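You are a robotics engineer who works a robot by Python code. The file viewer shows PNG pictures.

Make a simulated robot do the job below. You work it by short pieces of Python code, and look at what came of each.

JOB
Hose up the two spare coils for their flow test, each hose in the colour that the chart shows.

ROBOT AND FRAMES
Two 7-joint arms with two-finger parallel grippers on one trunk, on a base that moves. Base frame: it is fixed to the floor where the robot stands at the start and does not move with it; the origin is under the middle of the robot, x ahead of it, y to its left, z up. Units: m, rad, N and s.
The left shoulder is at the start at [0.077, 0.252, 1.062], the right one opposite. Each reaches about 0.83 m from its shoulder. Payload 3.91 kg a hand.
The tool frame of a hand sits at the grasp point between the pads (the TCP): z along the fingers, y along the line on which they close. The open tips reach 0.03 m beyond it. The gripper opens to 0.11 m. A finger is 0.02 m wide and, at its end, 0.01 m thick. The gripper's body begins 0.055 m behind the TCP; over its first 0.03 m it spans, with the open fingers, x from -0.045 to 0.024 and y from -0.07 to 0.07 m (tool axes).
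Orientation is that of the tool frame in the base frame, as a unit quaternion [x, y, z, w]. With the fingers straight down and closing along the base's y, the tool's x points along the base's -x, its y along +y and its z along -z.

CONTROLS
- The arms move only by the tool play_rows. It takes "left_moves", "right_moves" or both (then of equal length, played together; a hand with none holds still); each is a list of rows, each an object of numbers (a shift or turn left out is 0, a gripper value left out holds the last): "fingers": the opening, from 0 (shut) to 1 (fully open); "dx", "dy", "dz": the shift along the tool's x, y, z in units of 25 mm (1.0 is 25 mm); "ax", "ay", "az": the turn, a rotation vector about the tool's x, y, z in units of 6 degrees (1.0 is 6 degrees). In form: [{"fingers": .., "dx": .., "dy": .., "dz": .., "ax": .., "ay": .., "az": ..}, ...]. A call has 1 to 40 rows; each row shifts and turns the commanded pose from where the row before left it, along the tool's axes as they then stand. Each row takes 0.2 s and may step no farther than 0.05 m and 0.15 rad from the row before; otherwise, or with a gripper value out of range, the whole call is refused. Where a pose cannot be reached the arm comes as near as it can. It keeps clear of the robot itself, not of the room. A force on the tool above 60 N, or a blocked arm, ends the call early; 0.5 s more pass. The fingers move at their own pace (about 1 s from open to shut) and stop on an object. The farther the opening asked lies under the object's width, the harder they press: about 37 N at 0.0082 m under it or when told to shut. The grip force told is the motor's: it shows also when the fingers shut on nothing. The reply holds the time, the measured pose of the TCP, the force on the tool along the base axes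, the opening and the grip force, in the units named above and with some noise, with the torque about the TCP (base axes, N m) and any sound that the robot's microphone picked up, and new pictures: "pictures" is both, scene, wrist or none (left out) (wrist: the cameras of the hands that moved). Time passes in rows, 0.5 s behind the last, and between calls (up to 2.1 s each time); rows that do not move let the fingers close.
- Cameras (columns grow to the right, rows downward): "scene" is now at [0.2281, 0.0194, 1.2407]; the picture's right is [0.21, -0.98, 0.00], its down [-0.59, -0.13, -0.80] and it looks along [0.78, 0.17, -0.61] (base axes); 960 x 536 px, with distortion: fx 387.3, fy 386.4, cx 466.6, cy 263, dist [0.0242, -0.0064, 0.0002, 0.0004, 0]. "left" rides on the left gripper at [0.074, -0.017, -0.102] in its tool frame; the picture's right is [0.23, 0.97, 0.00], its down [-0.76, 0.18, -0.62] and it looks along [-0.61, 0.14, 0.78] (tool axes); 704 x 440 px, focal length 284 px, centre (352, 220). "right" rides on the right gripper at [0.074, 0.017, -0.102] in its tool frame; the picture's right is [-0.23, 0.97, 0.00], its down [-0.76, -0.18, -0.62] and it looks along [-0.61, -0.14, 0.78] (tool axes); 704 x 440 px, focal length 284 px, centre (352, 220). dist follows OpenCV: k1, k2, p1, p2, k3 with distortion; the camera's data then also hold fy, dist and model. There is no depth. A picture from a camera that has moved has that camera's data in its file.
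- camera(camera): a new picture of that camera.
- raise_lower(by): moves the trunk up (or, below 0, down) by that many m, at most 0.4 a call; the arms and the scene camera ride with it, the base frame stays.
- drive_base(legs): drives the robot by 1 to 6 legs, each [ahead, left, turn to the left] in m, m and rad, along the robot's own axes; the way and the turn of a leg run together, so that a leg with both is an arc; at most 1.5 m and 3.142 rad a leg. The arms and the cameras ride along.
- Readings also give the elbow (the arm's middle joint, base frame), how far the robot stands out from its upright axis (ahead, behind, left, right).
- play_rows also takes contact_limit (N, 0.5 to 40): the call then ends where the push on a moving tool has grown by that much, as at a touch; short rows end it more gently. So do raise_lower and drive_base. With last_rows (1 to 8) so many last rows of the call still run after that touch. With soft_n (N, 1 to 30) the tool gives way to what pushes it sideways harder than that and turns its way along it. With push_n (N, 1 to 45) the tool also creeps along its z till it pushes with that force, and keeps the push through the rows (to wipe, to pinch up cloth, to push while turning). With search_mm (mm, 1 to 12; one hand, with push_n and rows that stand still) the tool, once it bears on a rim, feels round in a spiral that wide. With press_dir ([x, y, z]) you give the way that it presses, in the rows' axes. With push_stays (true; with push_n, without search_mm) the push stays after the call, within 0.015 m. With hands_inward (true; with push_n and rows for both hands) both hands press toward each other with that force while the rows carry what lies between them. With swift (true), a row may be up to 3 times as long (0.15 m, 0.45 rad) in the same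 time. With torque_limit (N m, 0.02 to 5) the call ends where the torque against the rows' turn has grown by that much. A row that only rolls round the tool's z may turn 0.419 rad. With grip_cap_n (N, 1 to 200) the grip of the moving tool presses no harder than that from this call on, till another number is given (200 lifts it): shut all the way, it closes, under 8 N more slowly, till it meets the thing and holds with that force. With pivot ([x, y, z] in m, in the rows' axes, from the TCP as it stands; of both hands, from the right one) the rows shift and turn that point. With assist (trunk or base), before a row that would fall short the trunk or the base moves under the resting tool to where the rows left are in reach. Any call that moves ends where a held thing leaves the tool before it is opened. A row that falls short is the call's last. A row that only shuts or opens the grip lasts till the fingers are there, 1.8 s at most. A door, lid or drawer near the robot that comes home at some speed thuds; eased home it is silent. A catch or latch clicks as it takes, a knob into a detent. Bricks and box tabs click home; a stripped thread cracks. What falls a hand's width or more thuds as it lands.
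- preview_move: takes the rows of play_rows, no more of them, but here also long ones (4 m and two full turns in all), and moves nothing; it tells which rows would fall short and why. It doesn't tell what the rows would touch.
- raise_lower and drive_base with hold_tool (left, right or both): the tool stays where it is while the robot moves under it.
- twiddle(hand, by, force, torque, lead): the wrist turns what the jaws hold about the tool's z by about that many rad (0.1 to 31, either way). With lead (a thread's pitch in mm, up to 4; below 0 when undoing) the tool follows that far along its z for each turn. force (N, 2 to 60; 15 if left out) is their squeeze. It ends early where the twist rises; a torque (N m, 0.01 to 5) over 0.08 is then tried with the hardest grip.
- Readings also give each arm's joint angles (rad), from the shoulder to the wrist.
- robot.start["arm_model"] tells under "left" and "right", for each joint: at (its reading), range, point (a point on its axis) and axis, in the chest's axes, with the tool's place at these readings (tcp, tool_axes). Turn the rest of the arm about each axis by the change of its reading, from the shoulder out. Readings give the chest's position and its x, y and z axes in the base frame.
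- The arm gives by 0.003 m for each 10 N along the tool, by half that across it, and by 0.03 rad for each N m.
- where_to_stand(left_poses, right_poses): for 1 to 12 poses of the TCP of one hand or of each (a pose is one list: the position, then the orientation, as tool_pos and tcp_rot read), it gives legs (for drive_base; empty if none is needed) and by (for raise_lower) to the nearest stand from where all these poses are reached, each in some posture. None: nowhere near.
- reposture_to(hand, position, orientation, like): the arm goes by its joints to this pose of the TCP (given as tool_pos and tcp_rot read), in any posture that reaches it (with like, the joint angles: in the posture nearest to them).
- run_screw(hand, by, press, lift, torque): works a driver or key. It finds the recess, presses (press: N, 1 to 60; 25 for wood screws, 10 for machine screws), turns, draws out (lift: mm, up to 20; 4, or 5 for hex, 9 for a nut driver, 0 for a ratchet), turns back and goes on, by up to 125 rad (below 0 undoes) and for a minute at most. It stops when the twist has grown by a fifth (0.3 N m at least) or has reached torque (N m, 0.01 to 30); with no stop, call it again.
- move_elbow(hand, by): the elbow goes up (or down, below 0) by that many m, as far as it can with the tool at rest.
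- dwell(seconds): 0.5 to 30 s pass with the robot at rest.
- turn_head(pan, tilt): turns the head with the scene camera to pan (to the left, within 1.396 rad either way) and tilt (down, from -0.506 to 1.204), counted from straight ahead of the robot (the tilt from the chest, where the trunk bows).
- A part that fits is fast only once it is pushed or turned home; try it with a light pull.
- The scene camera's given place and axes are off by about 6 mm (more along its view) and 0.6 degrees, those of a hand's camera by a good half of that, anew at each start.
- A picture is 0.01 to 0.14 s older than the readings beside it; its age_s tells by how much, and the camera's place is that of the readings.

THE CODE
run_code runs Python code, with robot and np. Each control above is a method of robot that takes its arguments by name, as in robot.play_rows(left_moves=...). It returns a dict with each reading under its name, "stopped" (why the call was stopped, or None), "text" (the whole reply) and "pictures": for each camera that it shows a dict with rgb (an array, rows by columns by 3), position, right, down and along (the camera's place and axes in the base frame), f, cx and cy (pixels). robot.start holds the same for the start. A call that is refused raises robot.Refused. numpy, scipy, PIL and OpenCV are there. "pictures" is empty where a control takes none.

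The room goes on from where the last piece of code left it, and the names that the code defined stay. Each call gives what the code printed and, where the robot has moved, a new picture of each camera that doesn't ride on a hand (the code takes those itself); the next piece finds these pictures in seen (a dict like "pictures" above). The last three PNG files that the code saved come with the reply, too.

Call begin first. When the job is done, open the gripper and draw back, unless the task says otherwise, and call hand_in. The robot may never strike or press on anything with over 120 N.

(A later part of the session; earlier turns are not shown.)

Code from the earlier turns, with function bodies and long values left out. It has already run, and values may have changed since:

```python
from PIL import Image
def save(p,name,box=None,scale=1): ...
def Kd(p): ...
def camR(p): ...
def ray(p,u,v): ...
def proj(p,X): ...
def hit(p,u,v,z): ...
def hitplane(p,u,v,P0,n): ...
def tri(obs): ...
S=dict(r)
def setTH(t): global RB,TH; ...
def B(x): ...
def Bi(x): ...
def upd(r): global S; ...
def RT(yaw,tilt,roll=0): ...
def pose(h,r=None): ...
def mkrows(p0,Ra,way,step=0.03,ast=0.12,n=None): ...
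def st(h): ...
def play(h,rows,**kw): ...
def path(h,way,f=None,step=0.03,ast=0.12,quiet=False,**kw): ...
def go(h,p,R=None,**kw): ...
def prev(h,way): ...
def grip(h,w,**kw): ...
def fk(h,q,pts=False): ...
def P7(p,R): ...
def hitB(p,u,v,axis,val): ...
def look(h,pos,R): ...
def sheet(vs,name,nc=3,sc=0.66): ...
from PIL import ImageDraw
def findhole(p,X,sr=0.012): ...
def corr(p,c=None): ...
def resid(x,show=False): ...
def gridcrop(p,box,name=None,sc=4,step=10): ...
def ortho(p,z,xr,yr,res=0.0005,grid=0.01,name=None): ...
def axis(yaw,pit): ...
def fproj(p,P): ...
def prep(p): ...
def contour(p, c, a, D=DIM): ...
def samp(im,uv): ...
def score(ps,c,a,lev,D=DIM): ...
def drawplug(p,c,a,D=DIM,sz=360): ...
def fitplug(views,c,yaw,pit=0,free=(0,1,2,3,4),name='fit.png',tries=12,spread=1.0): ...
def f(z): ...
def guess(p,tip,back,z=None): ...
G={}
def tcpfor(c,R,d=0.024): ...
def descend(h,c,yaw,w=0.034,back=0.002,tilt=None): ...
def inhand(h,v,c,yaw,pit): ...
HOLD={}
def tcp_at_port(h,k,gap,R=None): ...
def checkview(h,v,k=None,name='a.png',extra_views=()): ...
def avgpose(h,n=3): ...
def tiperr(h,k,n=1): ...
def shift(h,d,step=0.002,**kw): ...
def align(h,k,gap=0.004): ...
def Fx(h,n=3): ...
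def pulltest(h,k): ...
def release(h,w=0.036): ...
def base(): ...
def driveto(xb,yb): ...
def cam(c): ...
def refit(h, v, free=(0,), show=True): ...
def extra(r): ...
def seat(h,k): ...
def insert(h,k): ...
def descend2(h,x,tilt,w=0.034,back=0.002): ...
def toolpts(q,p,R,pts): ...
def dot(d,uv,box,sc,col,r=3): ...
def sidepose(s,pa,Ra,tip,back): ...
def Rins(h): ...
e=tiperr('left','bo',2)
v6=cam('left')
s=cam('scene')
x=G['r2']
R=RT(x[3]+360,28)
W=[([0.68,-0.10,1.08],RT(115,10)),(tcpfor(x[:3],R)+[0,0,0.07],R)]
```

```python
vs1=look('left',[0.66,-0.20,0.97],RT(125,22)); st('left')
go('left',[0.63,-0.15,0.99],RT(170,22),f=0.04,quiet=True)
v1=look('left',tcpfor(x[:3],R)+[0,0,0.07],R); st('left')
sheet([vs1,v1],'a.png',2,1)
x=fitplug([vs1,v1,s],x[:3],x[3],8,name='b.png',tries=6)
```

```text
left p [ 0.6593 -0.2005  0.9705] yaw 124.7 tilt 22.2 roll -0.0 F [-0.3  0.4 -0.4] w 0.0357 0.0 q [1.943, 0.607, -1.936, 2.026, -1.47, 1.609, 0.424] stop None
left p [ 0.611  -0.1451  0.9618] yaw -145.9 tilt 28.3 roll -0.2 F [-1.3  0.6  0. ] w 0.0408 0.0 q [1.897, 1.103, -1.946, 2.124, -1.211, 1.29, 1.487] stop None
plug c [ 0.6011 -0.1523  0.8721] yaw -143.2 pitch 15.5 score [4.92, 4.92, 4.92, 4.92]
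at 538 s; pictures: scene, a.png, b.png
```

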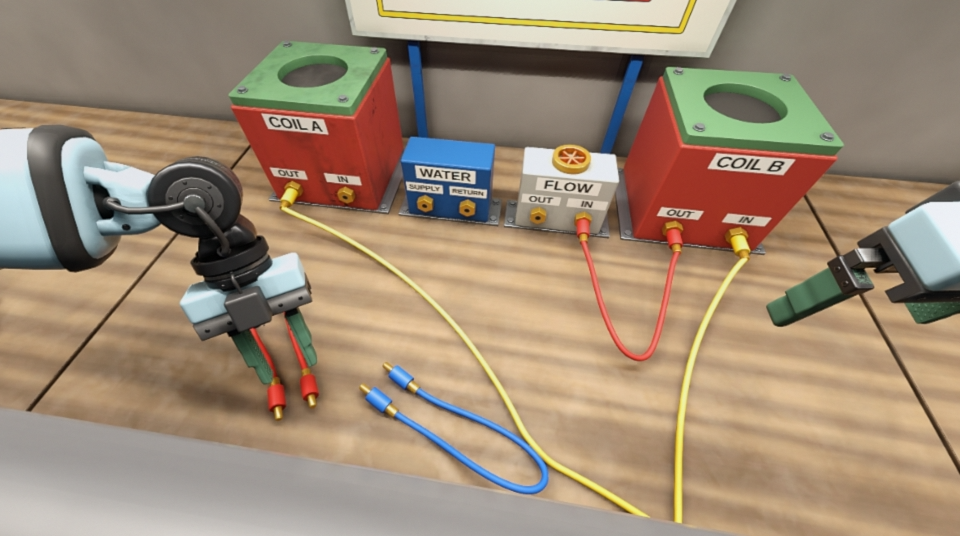

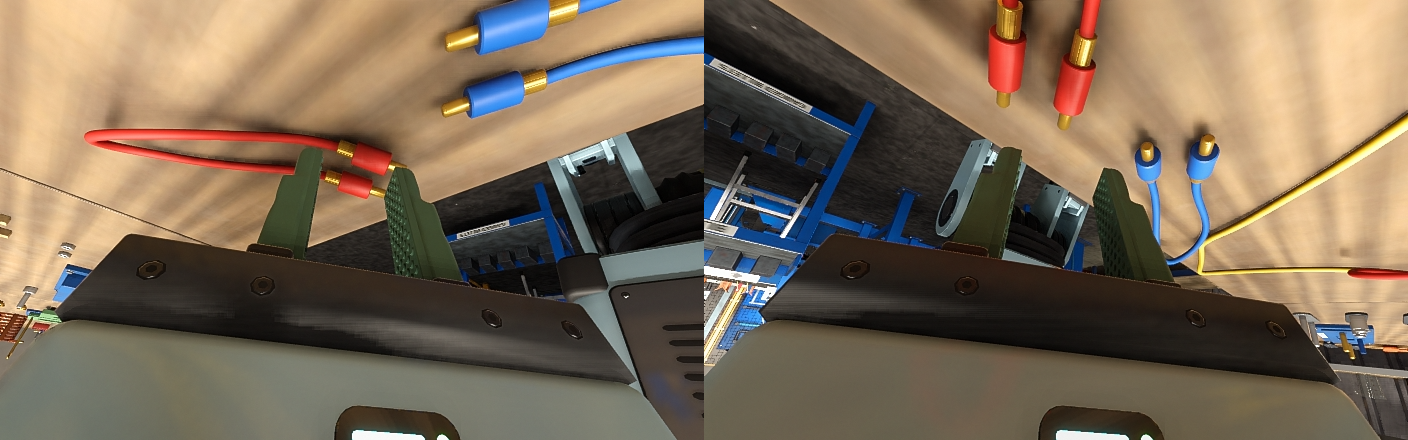

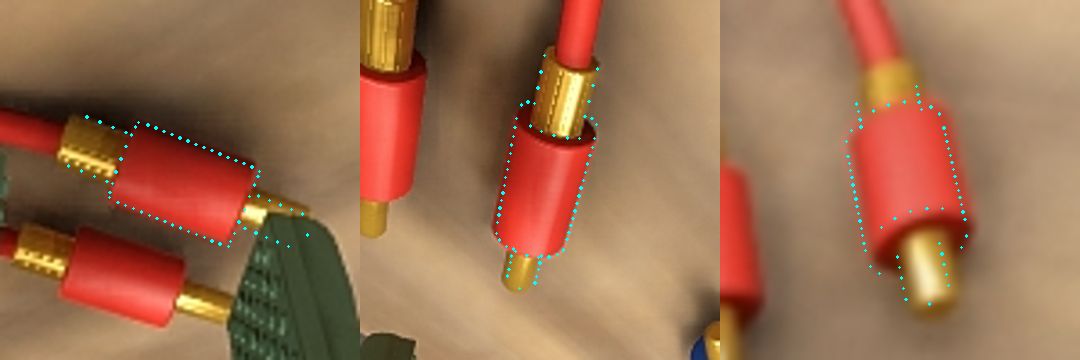

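```python
x=np.array([0.6012,-0.1524,0.8735,-144.8,11.5])
v2=descend2('left',x,31,w=0.032)
grip('left',0); v3=cam('left')
HOLD['left']=inhand('left',v3,x[:3],x[3],x[4]); print(HOLD)
p,R=pose('left')
W=[(p+[0.01,0,0.08],RT(215,28)),([0.68,-0.14,1.10],RT(200,15)),([0.73,-0.2,1.2],RT(150,10)),([0.77,-0.30,1.24],RT(75,20))]
prev('left',W); path('left',W,step=0.012,ast=0.06)
r=upd(robot.turn_head(pan=0.2,tilt=0.6))
play('left',[{}]*3)
s=cam('scene'); v4=cam('left'); pa,Ra=avgpose('left',4)
def sideview(h,s,pa,Ra,name='a.png'):
    q=prep(s); ct,at=HOLD[h]
    m=toolpts(q,pa,Ra,[[0,0,0.022]])[0]; box=(int(m[0])-50,int(m[1])-35,int(m[0])+50,int(m[1])+35)
    im=gridcrop(s,box,None,10); d=ImageDraw.Draw(im)
    for uv in toolpts(q,pa,Ra,[[sx*0.01,sy*0.019,z] for sx in(-1,1) for sy in(-1,1) for z in(0.03,)]): dot(d,uv,box,10,(255,255,0))
    U=toolpts(q,pa,Ra,[ct+at*s_ for s_ in(-0.0305,0.032)]); print(box,U)
    for uv in U: dot(d,uv,box,10,(0,255,255))
    im.save(name)
sideview('left',s,pa,Ra)
checkview('left',v4,name='b.png',extra_views=[v3])
```

```text
>> stopped in row 16 (left hand): the force on the tool changed by as much as was asked; the commanded pose now lies on the row's line, as far along as the tool got
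touch z 0.8904 expected 0.8913653997701639
left p [ 0.6119 -0.1439  0.8899] yaw -145.0 tilt 31.1 roll -0.0 F [ 0.2  0.1 -0.2] w 0.0324 0.1 q [1.756, 1.038, -2.012, 1.993, -1.248, 1.159, 1.381] stop None
left p [ 0.6117 -0.144   0.8899] yaw -145.0 tilt 31.1 roll 0.1 F [0.8 0.9 0.7] w 0.0185 37.1 q [1.756, 1.038, -2.012, 1.993, -1.248, 1.159, 1.381] stop None
{'left': (array([-0.0041,  0.    ,  0.0229]), array([-0.9421,  0.    ,  0.3353]))}
every row is in reach
left p [ 0.7703 -0.3002  1.2415] yaw 75.0 tilt 20.1 roll 0.5 F [ 0.4  1.  -0.3] w 0.0185 36.7 q [2.473, 0.236, -1.85, 1.487, -1.168, 1.803, -0.707] stop None
(390, 200, 490, 270) [[464.3276 241.9151]
 [408.8196 227.0957]]
at 560 s; pictures: scene, a.png, b.png
```

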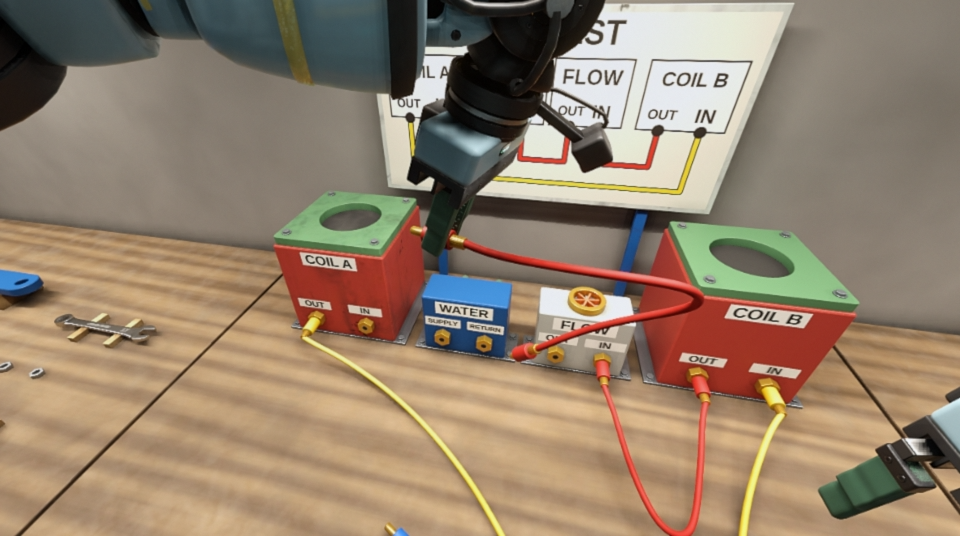

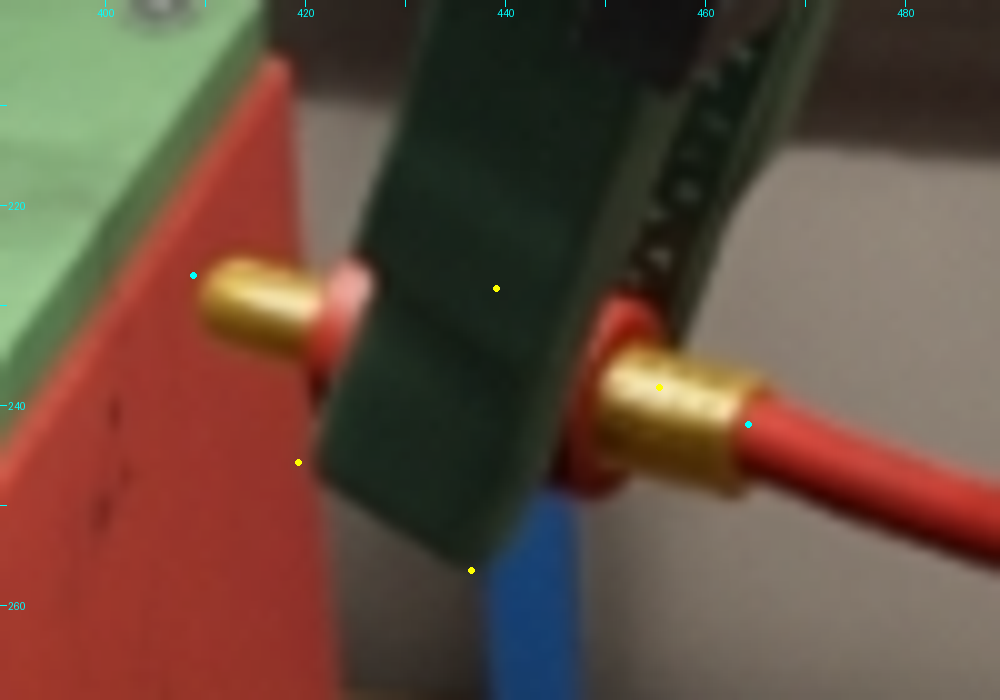

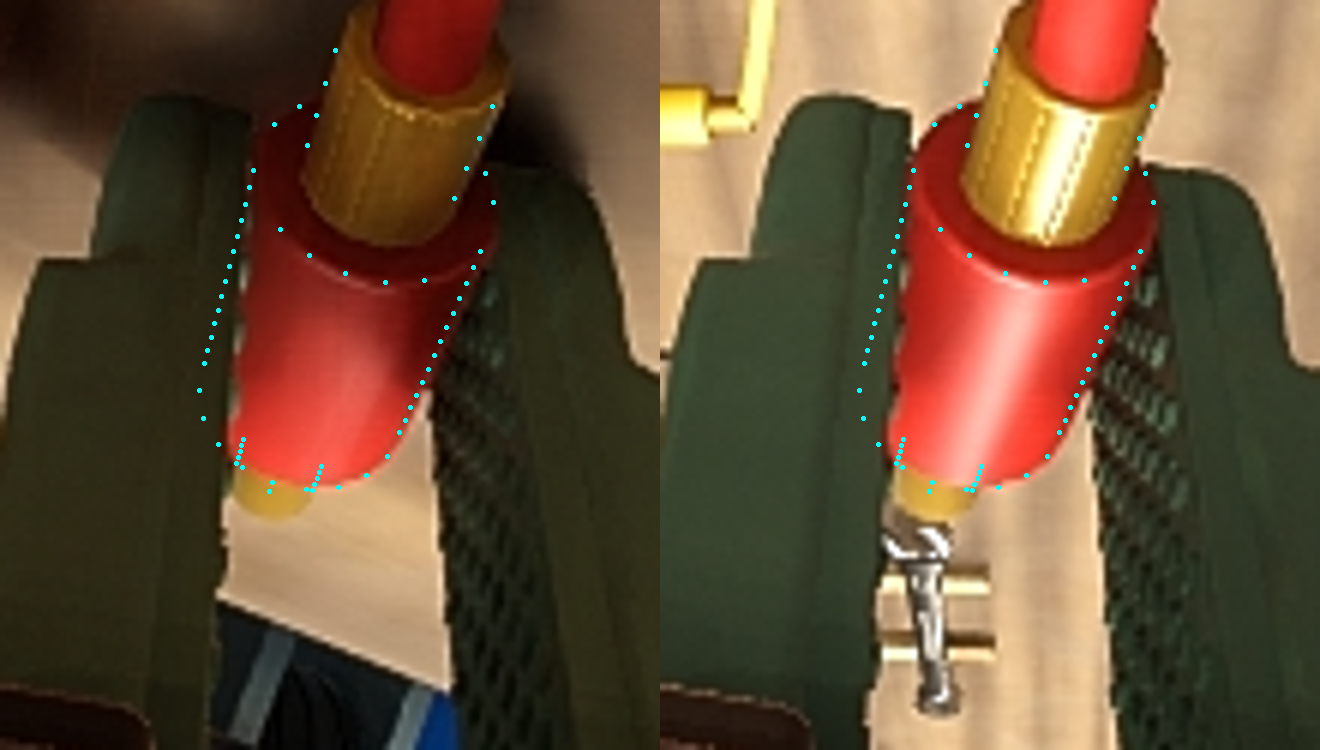

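```python
H=sidepose(s,pa,Ra,(409.0,228.6),(464.0,242.3))
a_=np.radians(21); HOLD['left']=(np.array([-0.0032,0,0.0229]),np.array([-np.cos(a_),0,np.sin(a_)]))
HOLD['left']=refit('left',v4,(0,3)); print(HOLD)
r=upd(robot.turn_head(pan=0.1,tilt=0.85))
R=Rins('left')
W=[([0.82,-0.30,1.2],RT(20,21)),([0.88,-0.30,1.16],R)]
prev('left',W); path('left',W,step=0.012,ast=0.05); play('left',[{}]*5)
W=[([0.72,-0.60,1.05],RT(50,35))]
prev('right',W); path('right',W,f=0.11,step=0.02)
vr=cam('right'); save(vr,'a.png',scale=1.5)
```

```text
tip [-0.0336  0.      0.0352] back [0.0245 0.     0.0133] len 0.06210729005233208 rel 20.693508249753094
refit [0.3529 0.4725] -4.873327732086182
{'left': (array([-0.0035,  0.0005,  0.023 ]), array([-0.9336,  0.    ,  0.3584]))}
every row is in reach
left p [ 0.881  -0.3032  1.1584] yaw -0.1 tilt 21.2 roll 0.2 F [ 0.2 -0.1 -0.5] w 0.0185 37.6 q [2.203, 0.374, -1.778, 1.475, -1.555, 1.361, -2.047] stop None
every row is in reach
right p [ 0.7192 -0.602   1.0483] yaw 49.9 tilt 34.9 roll 0.2 F [-0.7 -0.2 -0.4] w 0.1097 0.1 q [1.794, 1.19, -1.602, 2.297, -1.794, 0.939, -2.848] stop None
at 570 s; pictures: scene, a.png
```

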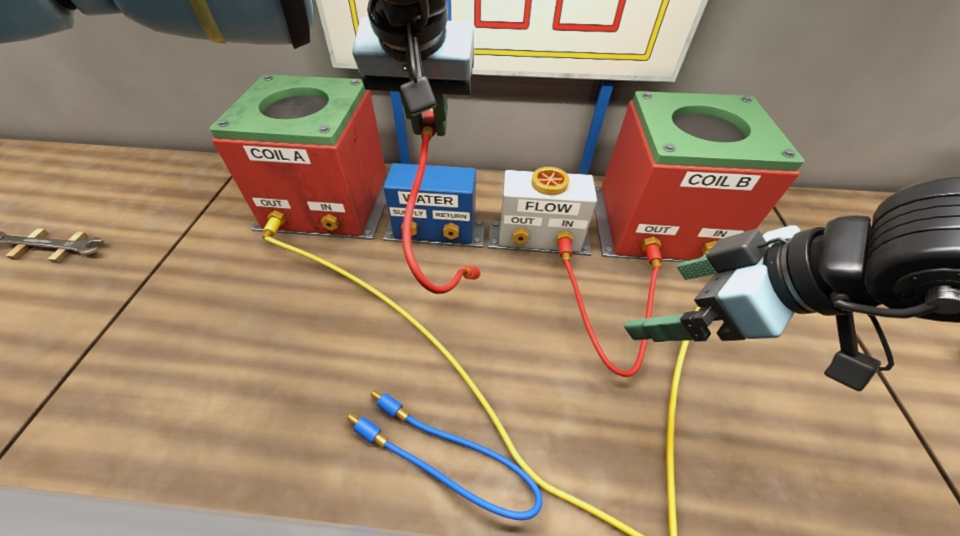

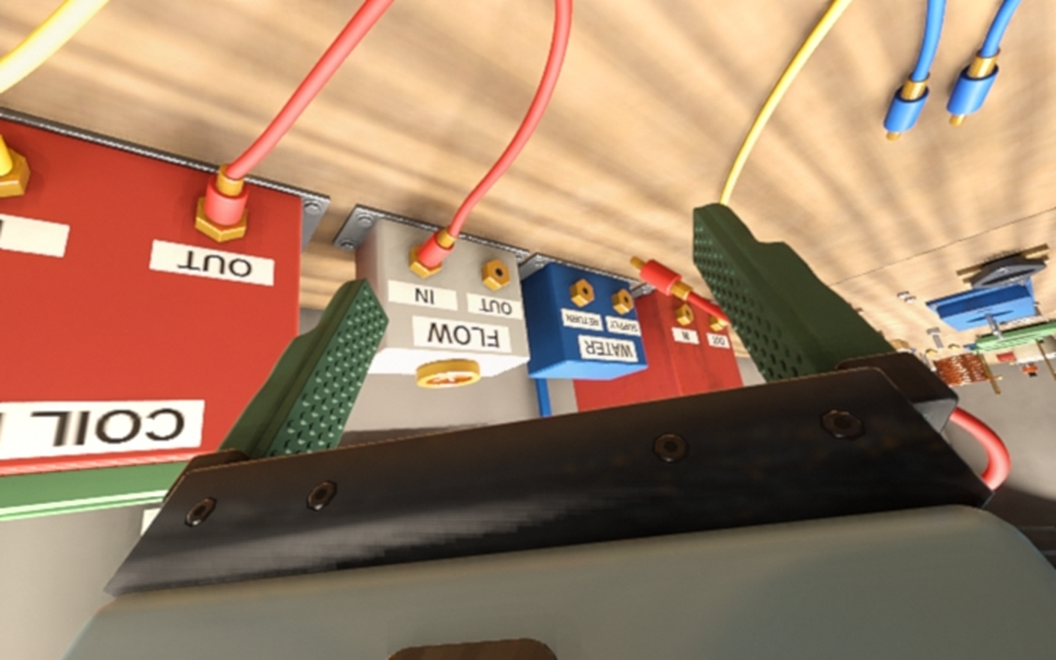

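```python
s=cam('scene')
X,e=tri([(corr(s),475,273),(corr(vr),657/1.5,275/1.5)]); print('sleeve',Bi(X),e)
X,e=tri([(corr(s),468,271),(corr(vr),688/1.5,294/1.5)]); print('hinge',Bi(X),e)
print('tip',hitB(corr(vr),632/1.5,259/1.5,1,-0.376))
```

```text
sleeve [ 0.807  -0.3706  0.9532] [0.0002, 0.0002]
hinge [ 0.7897 -0.3617  0.9767] [0.0003, 0.0003]
tip [ 0.8239 -0.376   0.9315]
at 570 s; pictures: none, as the robot has not moved
```

```python
W=[([0.935,-0.312,1.12],R),([0.935,-0.312,1.085],R)]
prev('left',W); path('left',W,step=0.006); a=cam('scene')
path('left',[([0.885,-0.315,1.045],R)],step=0.006); b=cam('scene')
path('left',[([0.86,-0.3165,0.99],R)],step=0.006); c_=cam('scene')
t=tcp_at_port('left','ret',0.02,R); print(t)
path('left',[([0.85,-0.3165,0.95],R),(t,R)],step=0.006); play('left',[{}]*2)
sheet([Image.fromarray(np.array(v['rgb']).astype(np.uint8)).crop((290,60,650,420)) for v in(a,b,c_)],'b.png',3,1.3)
v5=cam('left'); checkview('left',v5,'ret')
```

```text
every row is in reach
left p [ 0.934  -0.3096  1.0839] yaw -0.1 tilt 21.0 roll 0.0 F [-0.6 -0.2 -0.4] w 0.0185 36.6 q [2.075, 0.26, -1.85, 1.229, -1.59, 1.232, -2.155] stop None
left p [ 0.886  -0.3145  1.0481] yaw -0.2 tilt 20.6 roll 0.0 F [-0.9  0.8 -1. ] w 0.0185 37.1 q [2.063, 0.335, -1.892, 1.484, -1.677, 1.197, -1.955] stop None
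left p [ 0.8602 -0.3173  0.9884] yaw 0.3 tilt 21.2 roll 0.3 F [-0.5  0.5 -1.1] w 0.0185 37.1 q [1.988, 0.344, -1.95, 1.588, -1.813, 1.134, -1.799] stop None
[ 0.8697 -0.3169  0.9262]
left p [ 0.8692 -0.3176  0.9271] yaw -0.3 tilt 21.2 roll -0.3 F [-0.  -0.7 -0.8] w 0.0185 37.1 q [1.895, 0.305, -2.011, 1.503, -1.883, 1.03, -1.794] stop None
tip - port [-0.0211 -0.      0.0005]
at 583 s; pictures: scene, b.png, a.png
```

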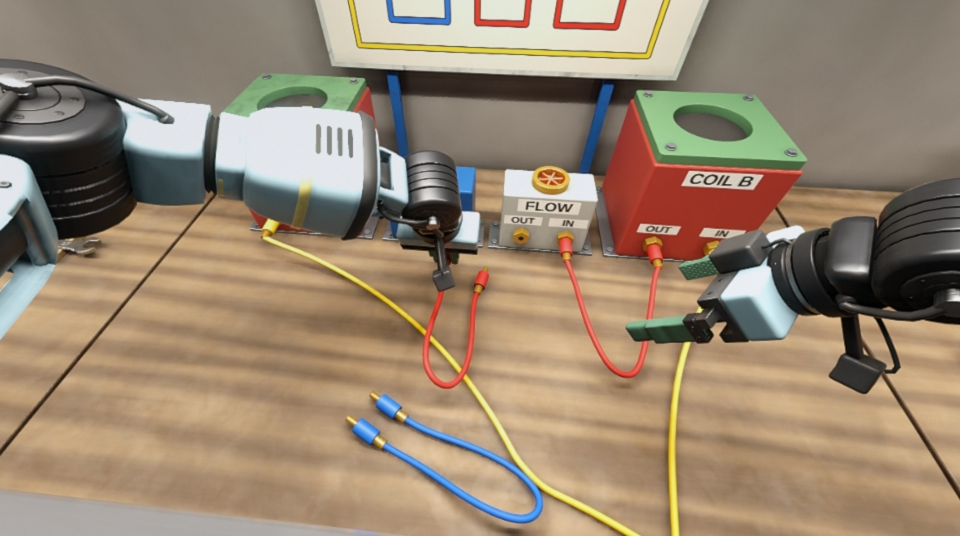

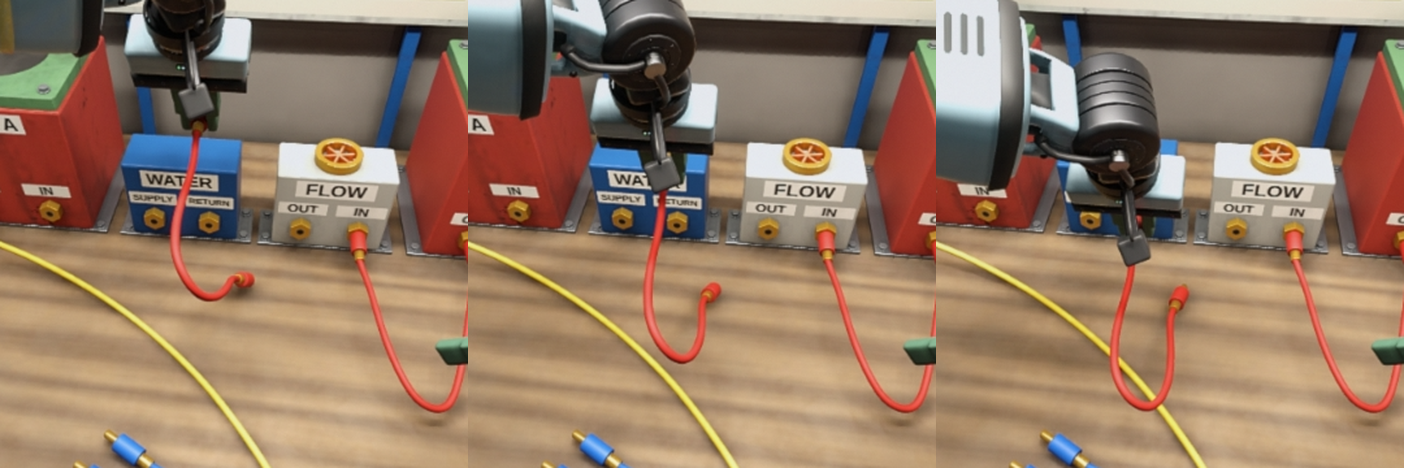

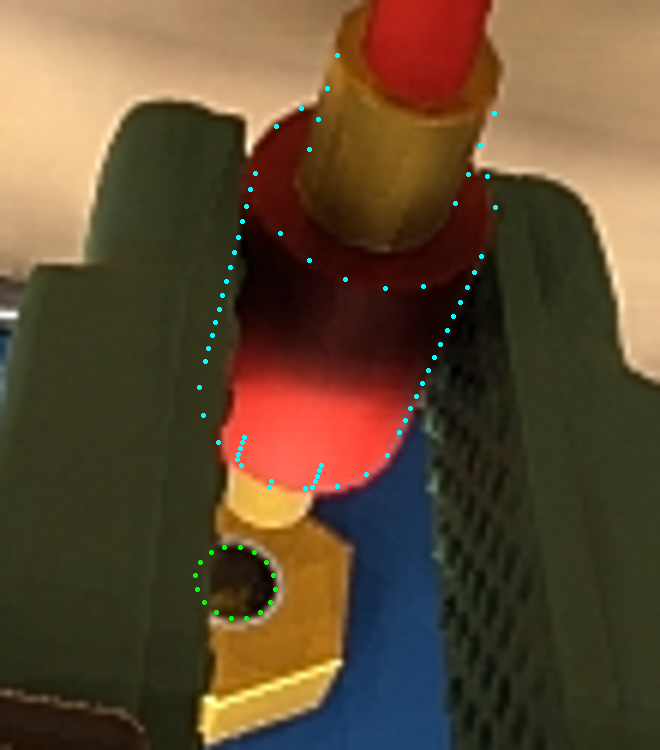

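```python
def align(h,k,gap=0.003,bias=(0,0.0007,-0.0004)):
    for i in range(3):
        e=tiperr(h,k,3)+[gap,0,0]-np.array(bias)
        if np.abs(e[1:]).max()<0.0005 and abs(e[0])<0.0015: break
        shift(h,-e,0.005)
    print('aligned',tiperr(h,k,2))
def insert(h,k):
    align(h,k)
    for i in range(2):
        e=tiperr(h,k)
        r=shift(h,[0.014-e[0],0,0],0.001,contact_limit=7)
        e=tiperr(h,k,2); F=Bi(S[h+'_wrist_force']); print('stop',e,F.round(1))
        if e[0]>0.007: return seat(h,k)
    print('NOT IN HOLE'); return False
ok=insert('left','ret')
if ok: pulltest('left','ret')
v6=cam('left'); checkview('left',v6,'ret')
```

```text
aligned [-0.0027  0.0007 -0.0008]
  >> stopped in row 17 (left hand): the force on the tool changed by as much as was asked; the commanded pose now lies on the row's line, as far along as the tool got
stop [ 0.0123  0.0007 -0.0008] [-2.6 -0.2 -0.1]
[ 0.0126  0.0008 -0.0009] [-8.6  0.7  2.6] 0.0185
[ 0.0138  0.0007 -0.0016] [-13.8   2.1   3.9] 0.0185
  >> heard: snap
[ 0.0185  0.001  -0.0014] [-11.9   1.7   2.1] 0.0185
seated [ 0.0185  0.001  -0.0015] [-12.1   2.    3.3]
pull [ 4.6  0.4 -0.8] [ 0.0186  0.0011 -0.0012]
tip - port [ 0.0184 -0.0005 -0.0024]
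at 603 s; pictures: scene, a.png
```

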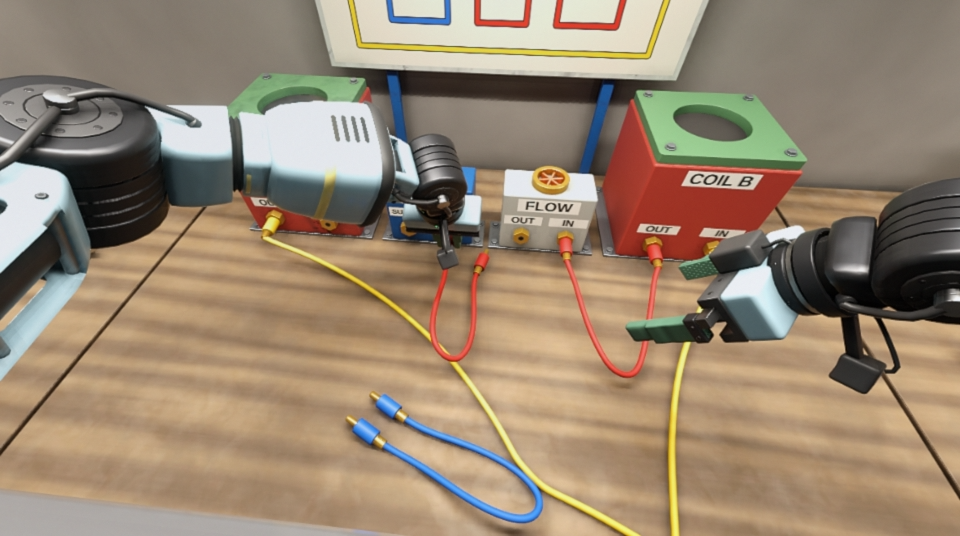

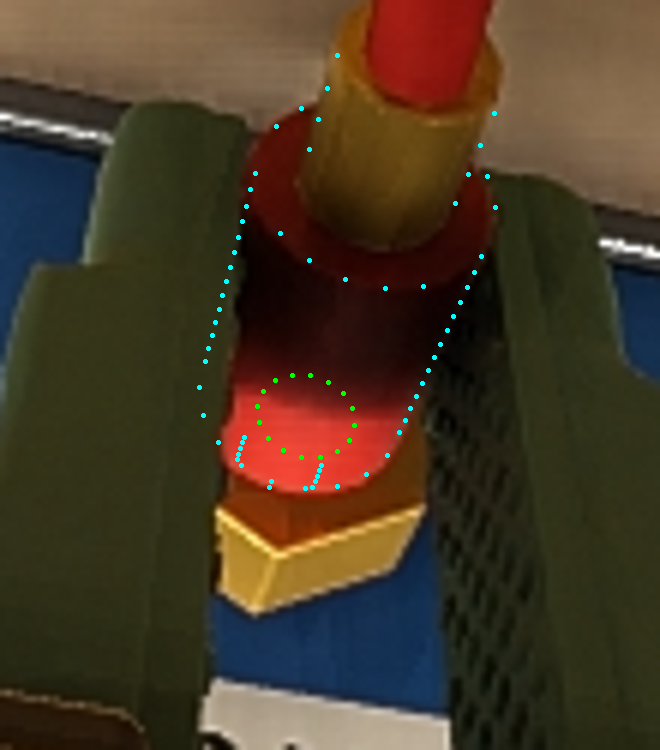

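```python
s=cam('scene'); vr=cam('right')
release('left')
go('right',[0.66,-0.75,1.12],RT(10,10),step=0.03,quiet=True)
c,yaw=guess(s,(486,251),(477,274),0.872); x=fitplug([s],c,yaw,free=(0,1,3),name='c.png',tries=4)
R=RT(x[3],25)
W=[(tcpfor(x[:3],R)+[-0.008,0,0.075],R)]
prev('left',W); path('left',W,f=0.04,step=0.015); play('left',[{}]*2)
v1=cam('left'); save(v1,'a.png',scale=1.5)
x=fitplug([v1,s,vr],x[:3],x[3],3,name='b.png',tries=6)
```

```text
left p [ 0.9066 -0.3151  0.9236] yaw -0.2 tilt 20.8 roll -0.4 F [ 0.2 -0.1 -0.2] w 0.0362 0.0 q [1.857, 0.253, -1.983, 1.309, -1.812, 1.011, -1.948] stop None
left p [ 0.8656 -0.316   1.0338] yaw -0.2 tilt 20.9 roll -0.4 F [0.4 0.6 0. ] w 0.0362 0.1 q [2.059, 0.36, -1.899, 1.585, -1.728, 1.187, -1.866] stop None
plug c [ 0.9018 -0.375   0.872 ] yaw -13.8 pitch 0.0 score [5.15, 5.15, 5.15, 5.15]
every row is in reach
left p [ 0.8838 -0.3732  0.9699] yaw -13.7 tilt 24.9 roll 0.5 F [ 0.4 -0.5 -0.4] w 0.0402 0.1 q [1.923, 0.218, -1.936, 1.435, -1.861, 1.019, -2.019] stop None
plug c [ 0.9028 -0.3748  0.8723] yaw -14.4 pitch 2.4 score [5.16, 5.16, 5.16, 5.16]
at 610 s; pictures: scene, c.png, a.png, b.png
```

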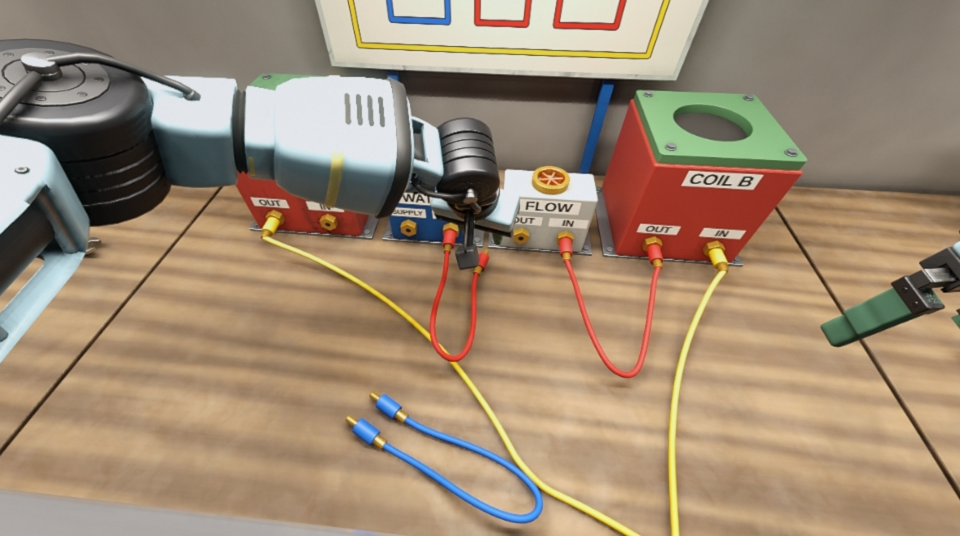

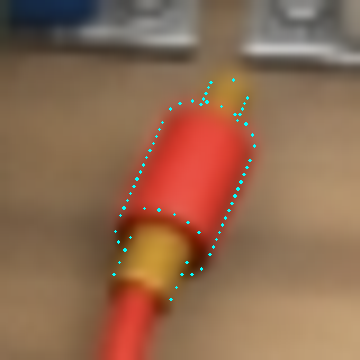

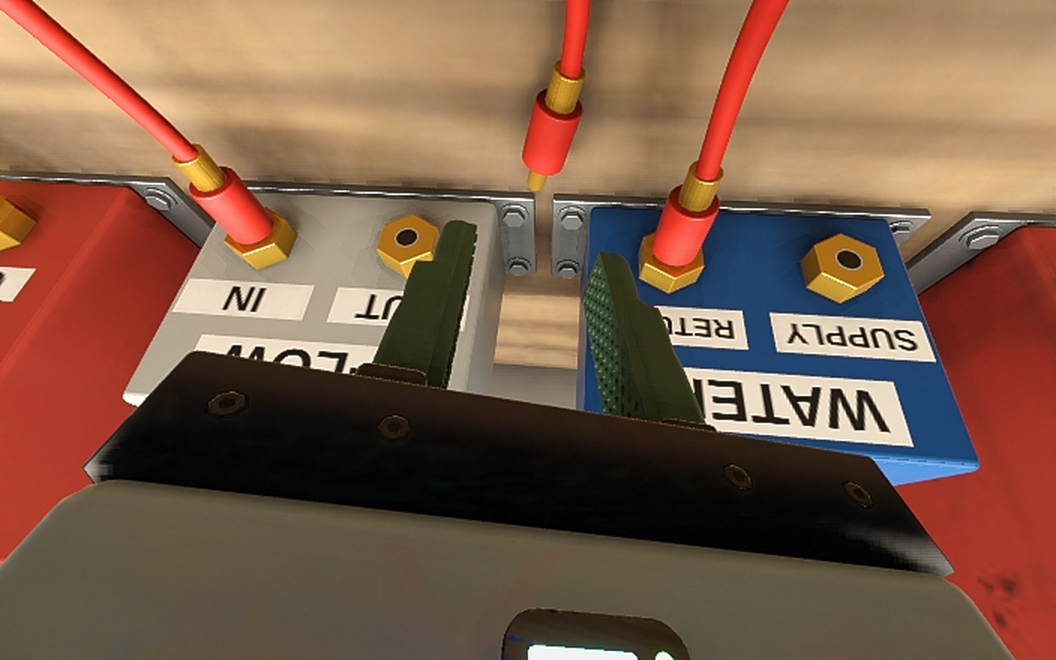

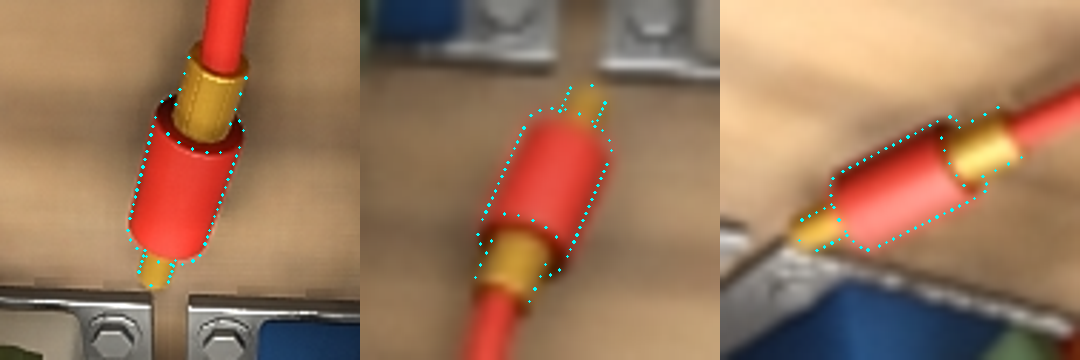

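```python
x[2]=0.8705; x[4]=0
v2=descend2('left',x,20,w=0.03,back=0.003)
grip('left',0); v3=cam('left')
HOLD['left']=inhand('left',v3,x[:3],x[3],0); print(HOLD)
p,R=pose('left'); R1=Rins('left'); t=tcp_at_port('left','fo',0.02,R1)
path('left',[(p+[-0.02,-0.01,0.02],R),(t,R1)],step=0.006,ast=0.05); play('left',[{}]*2)
v5=cam('left')
H=refit('left',v5,(0,3)); print(H)
checkview('left',v5,'fo',extra_views=[v3])
```

```text
>> stopped in row 13 (left hand): the force on the tool changed by as much as was asked; the commanded pose now lies on the row's line, as far along as the tool got
touch z 0.8917 expected 0.892110980056834
left p [ 0.8929 -0.3725  0.8916] yaw -14.4 tilt 20.0 roll -0.4 F [ 0.6 -0.3  0.3] w 0.0306 0.1 q [1.778, 0.152, -1.97, 1.227, -1.799, 0.937, -2.168] stop None
left p [ 0.893  -0.3722  0.8916] yaw -14.4 tilt 20.0 roll -0.4 F [ 0.1 -0.3  0.5] w 0.0185 37.1 q [1.778, 0.152, -1.97, 1.227, -1.799, 0.937, -2.166] stop None
{'left': (array([-0.0017,  0.    ,  0.0239]), array([-0.9401,  0.    ,  0.3409]))}
left p [ 0.8714 -0.4399  0.9278] yaw -0.1 tilt 20.0 roll 0.4 F [0.5 1.1 0.1] w 0.0185 37.0 q [1.826, -0.04, -1.937, 1.162, -1.798, 1.122, -1.824] stop None
refit [2.6794 0.3611] -3.9612293243408203
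(array([-0.0042,  0.0004,  0.0248]), array([-0.9401,  0.    ,  0.3409]))
tip - port [-0.0219 -0.0009 -0.0002]
at 621 s; pictures: scene, a.png
```

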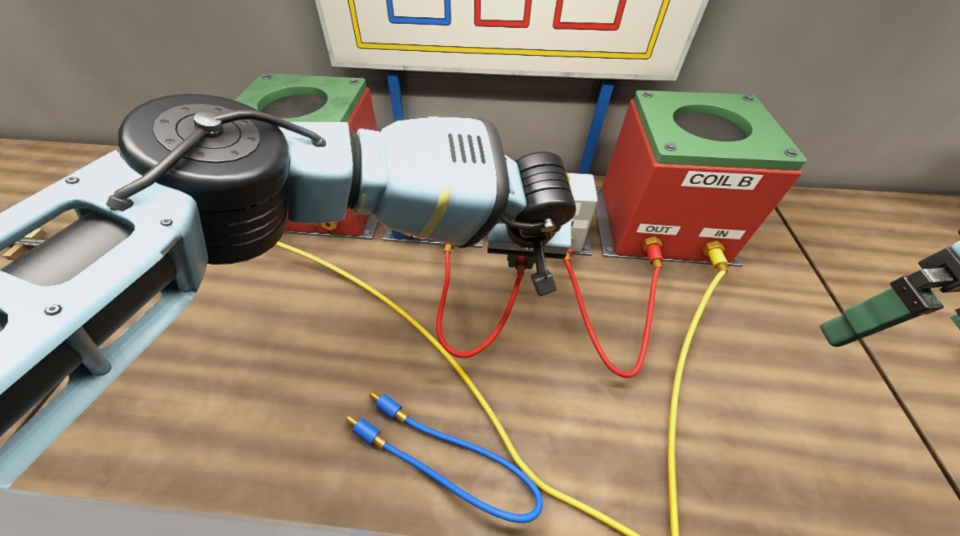

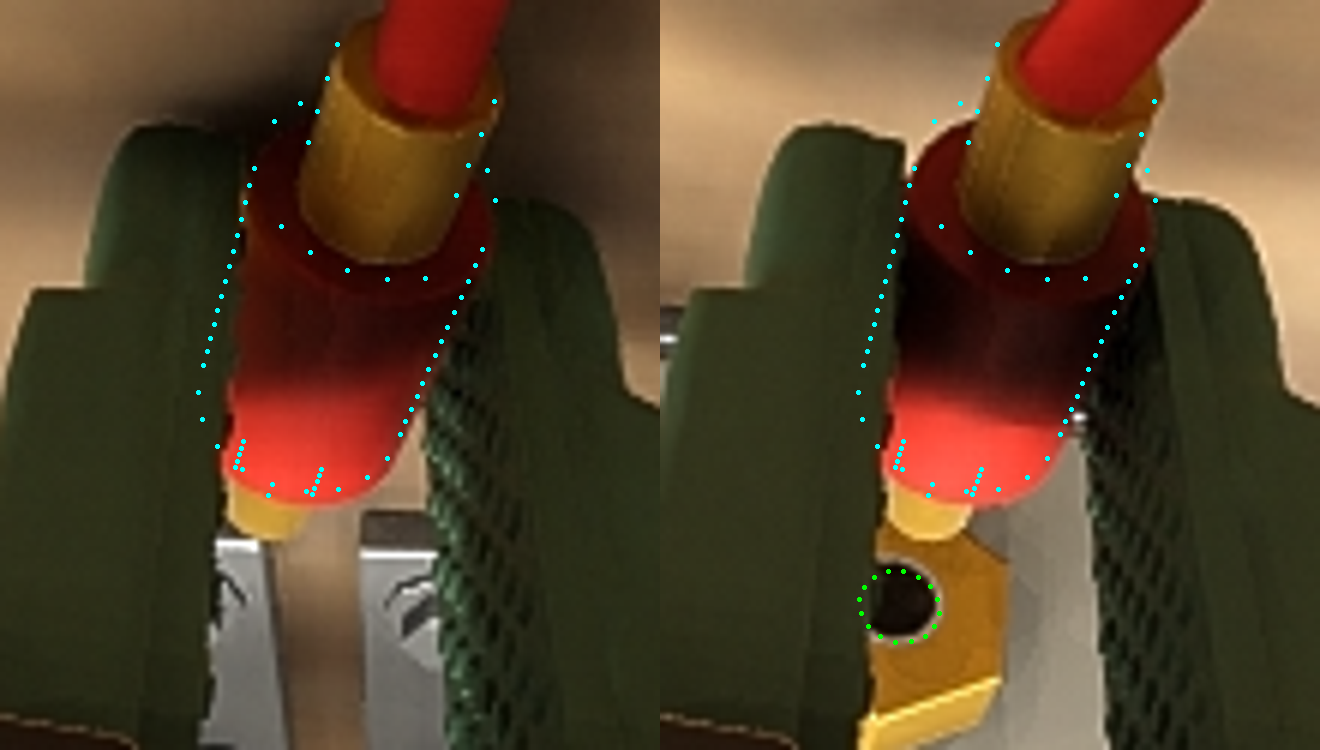

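```python
HOLD['left']=H
align.__defaults__=(0.003,(0,0.0004,-0.0012))
ok=insert('left','fo')
if ok: pulltest('left','fo')
v6=cam('left'); checkview('left',v6,'fo')
```

```text
aligned [-0.0024  0.0005 -0.0013]
stop [ 0.0126  0.0003 -0.0001] [-5.  -1.  -1.9]
[ 0.0138 -0.0007  0.0002] [-7.9  0.2  0.8] 0.0185
[ 0.0147  0.0005 -0.0012] [-12.1   2.4   1.1] 0.0185
[ 0.0155  0.0003 -0.0003] [-14.7   2.9   0.1] 0.0185
  >> heard: snap
[ 0.0203  0.0014 -0.0013] [-12.2   2.8  -1.2] 0.0185
seated [ 0.0203  0.0014 -0.0013] [-12.4   2.7  -1.1]
pull [ 4.8  0.  -2.8] [ 0.0196  0.0007 -0.0007]
tip - port [ 0.0207  0.0002 -0.0007]
at 643 s; pictures: scene, a.png
```

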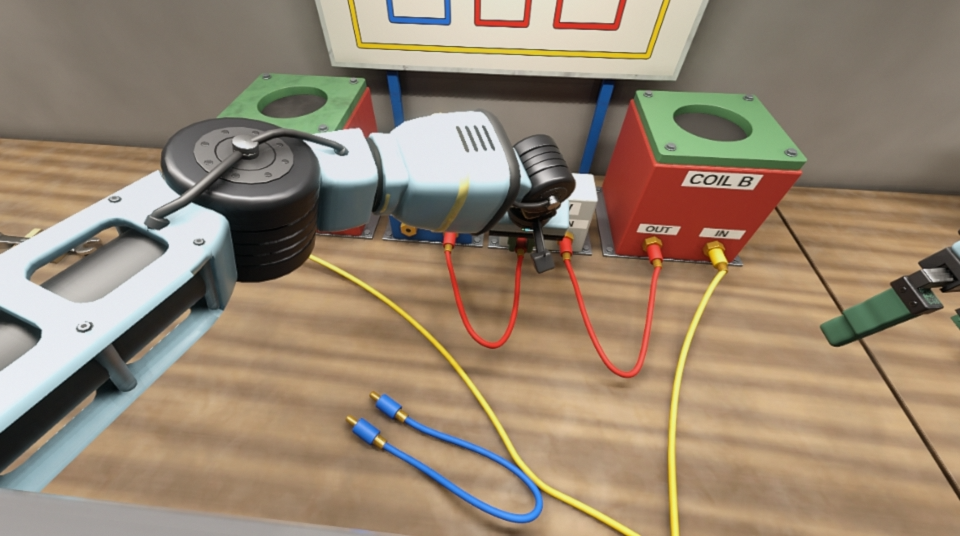

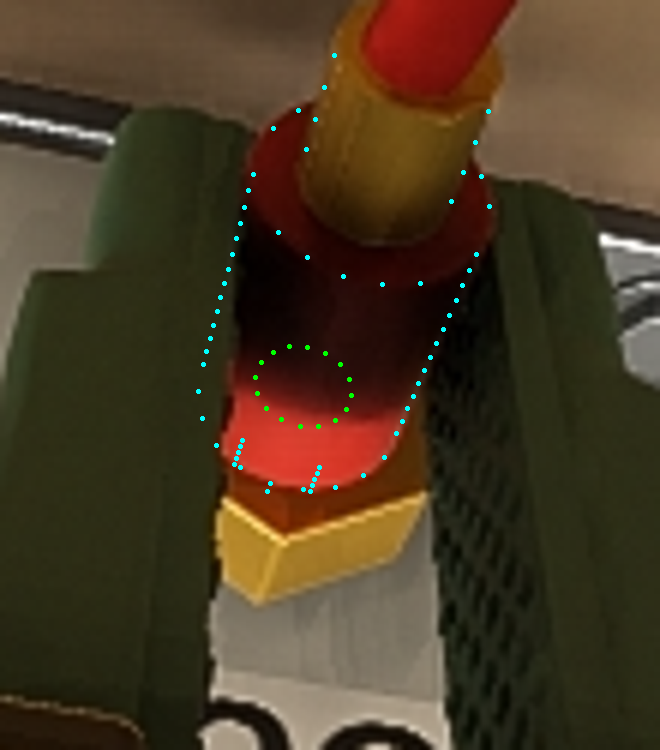

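```python
release('left')
go('left',[0.78,-0.30,1.08],RT(20,10),quiet=True)
go('right',[0.62,-0.70,1.15],RT(0,5),quiet=True)
driveto(0.305,-0.28)
v=look('left',[0.80,-0.18,0.98],RT(55,10))
s=cam('scene')
sheet([ortho(q,0.868,(0.70,0.94),(-0.30,-0.06),0.0004,0.02) for q in(v,s)],'b.png',2,1)
```

```text
left p [ 0.9057 -0.4409  0.9283] yaw -0.2 tilt 20.0 roll 0.4 F [-0.9 -0.8  0.4] w 0.0355 0.0 q [1.784, -0.105, -1.911, 0.932, -1.751, 1.107, -1.997] stop None
left p [ 0.8672 -0.4408  1.039 ] yaw -0.1 tilt 20.0 roll 0.2 F [-0.1  0.6 -0.5] w 0.0355 0.0 q [1.998, 0.009, -1.824, 1.255, -1.684, 1.274, -1.859] stop None
base [ 0.3101 -0.279  -0.001 ] None
at 653 s; pictures: scene, b.png
```

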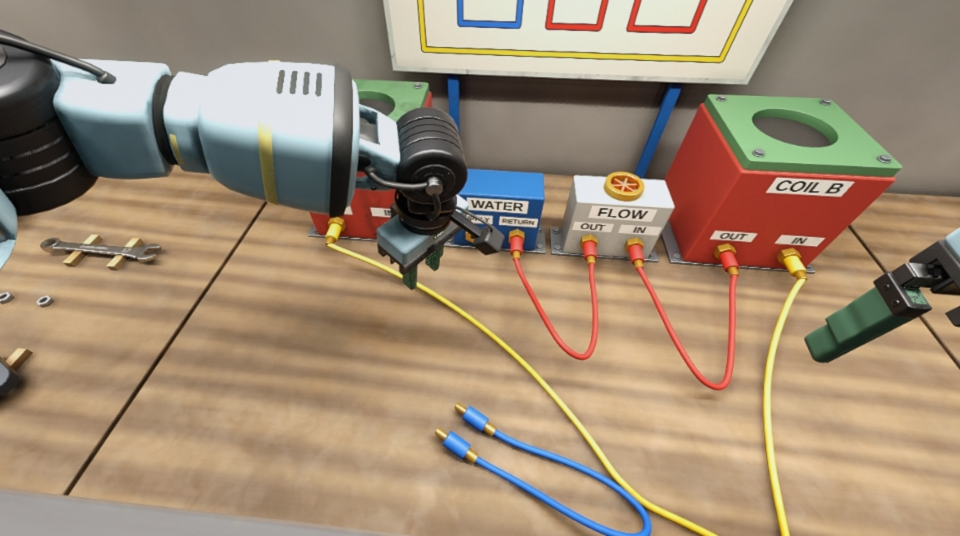

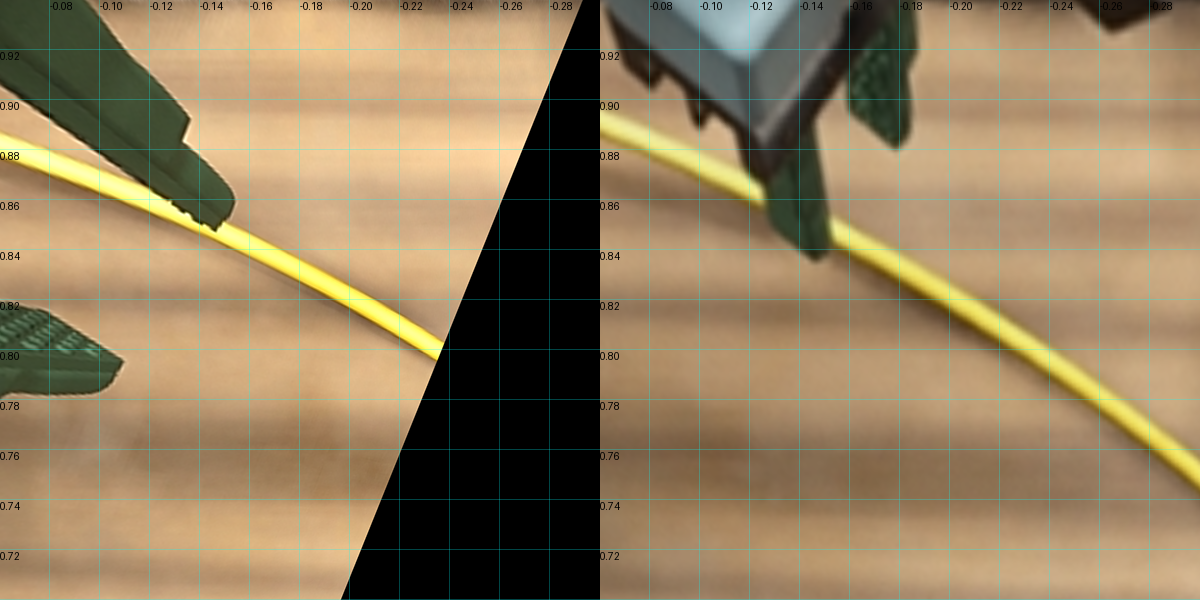

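```python
R=RT(58,5)
go('left',[0.817,-0.203,0.92],R,f=0.03,quiet=True)
go('left',[0.817,-0.203,0.8935],R,step=0.003,contact_limit=3)
path('left',[([0.76,-0.165,0.8935],RT(52,5)),([0.695,-0.12,0.8935],RT(45,5))],step=0.006,ast=0.05,contact_limit=6)
a=cam('scene'); save(a,'a.png')
p,R=pose('left')
go('left',p+[0.008,-0.008,0],R,f=0.06,quiet=True)
go('left',p+[0.008,-0.008,0.09],R,step=0.012,quiet=True)
go('left',[0.66,0.05,1.1],RT(40,10),quiet=True)
```

```text
left p [ 0.818  -0.2011  0.8933] yaw 58.2 tilt 5.0 roll -0.3 F [-0.4  0.4  0.1] w 0.0307 0.0 q [1.794, 0.272, -1.93, 1.428, -1.646, 1.241, -0.934] stop None
left p [ 0.6961 -0.1189  0.8954] yaw 45.0 tilt 5.0 roll 0.5 F [3.1 1.3 0.6] w 0.0308 0.3 q [1.864, 0.611, -2.046, 2.046, -1.847, 1.215, -0.859] stop None
at 667 s; pictures: scene, a.png
```

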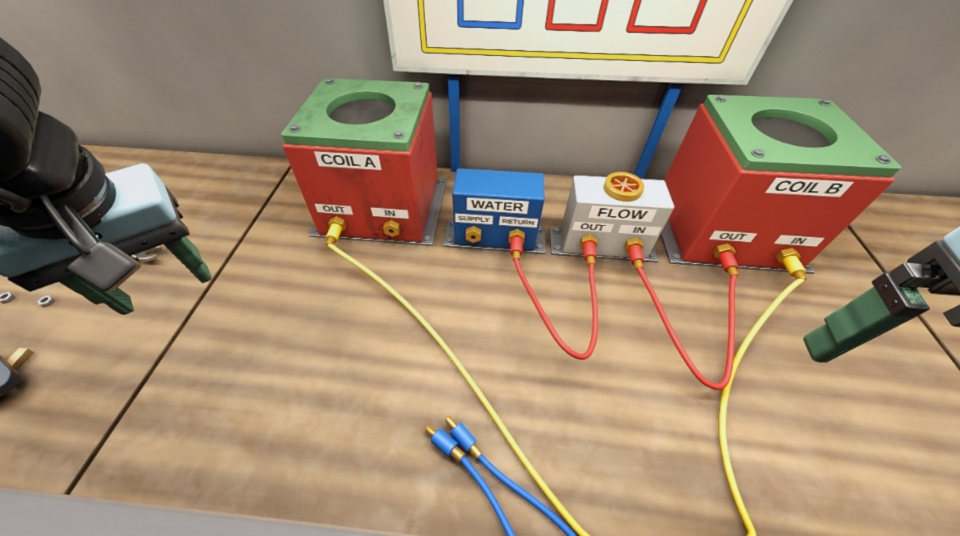

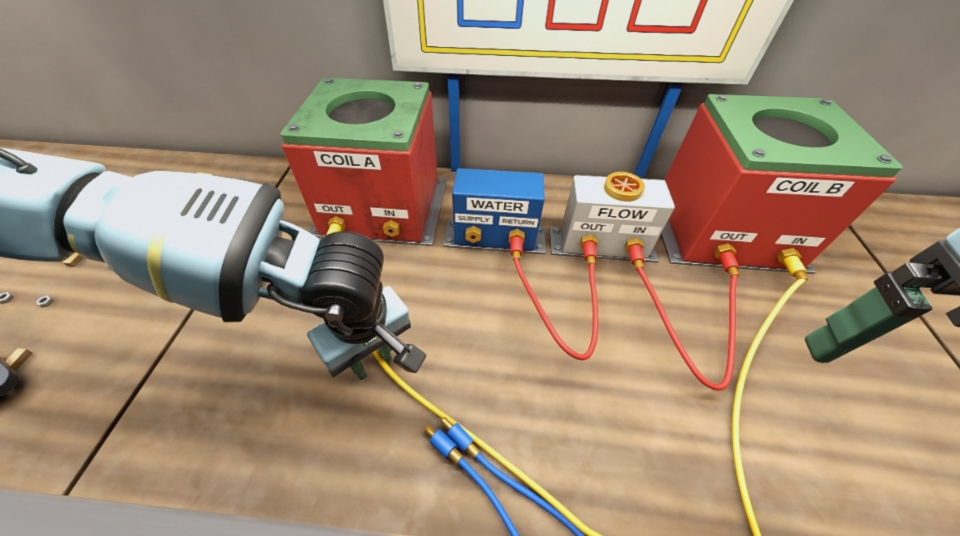

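```python
s=cam('scene')
v=look('left',[0.60,-0.235,0.98],RT(50,20)); save(v,'a.png',scale=1.5)
sheet([ortho(q,0.872,(0.52,0.72),(-0.36,-0.16),0.0003,0.02) for q in(v,s)],'b.png',2,1)
vr=look('right',[0.50,-0.50,1.08],RT(20,0)); save(vr,'c.png',scale=1.5)
```

```text
>> right hand out of reach, approached as far as the arm can: row 2 (row 2: joint 4 at its end (1 is at the shoulder); short by 0.01 m and 0.017 rad)
at 672 s; pictures: scene, a.png, b.png, c.png
```

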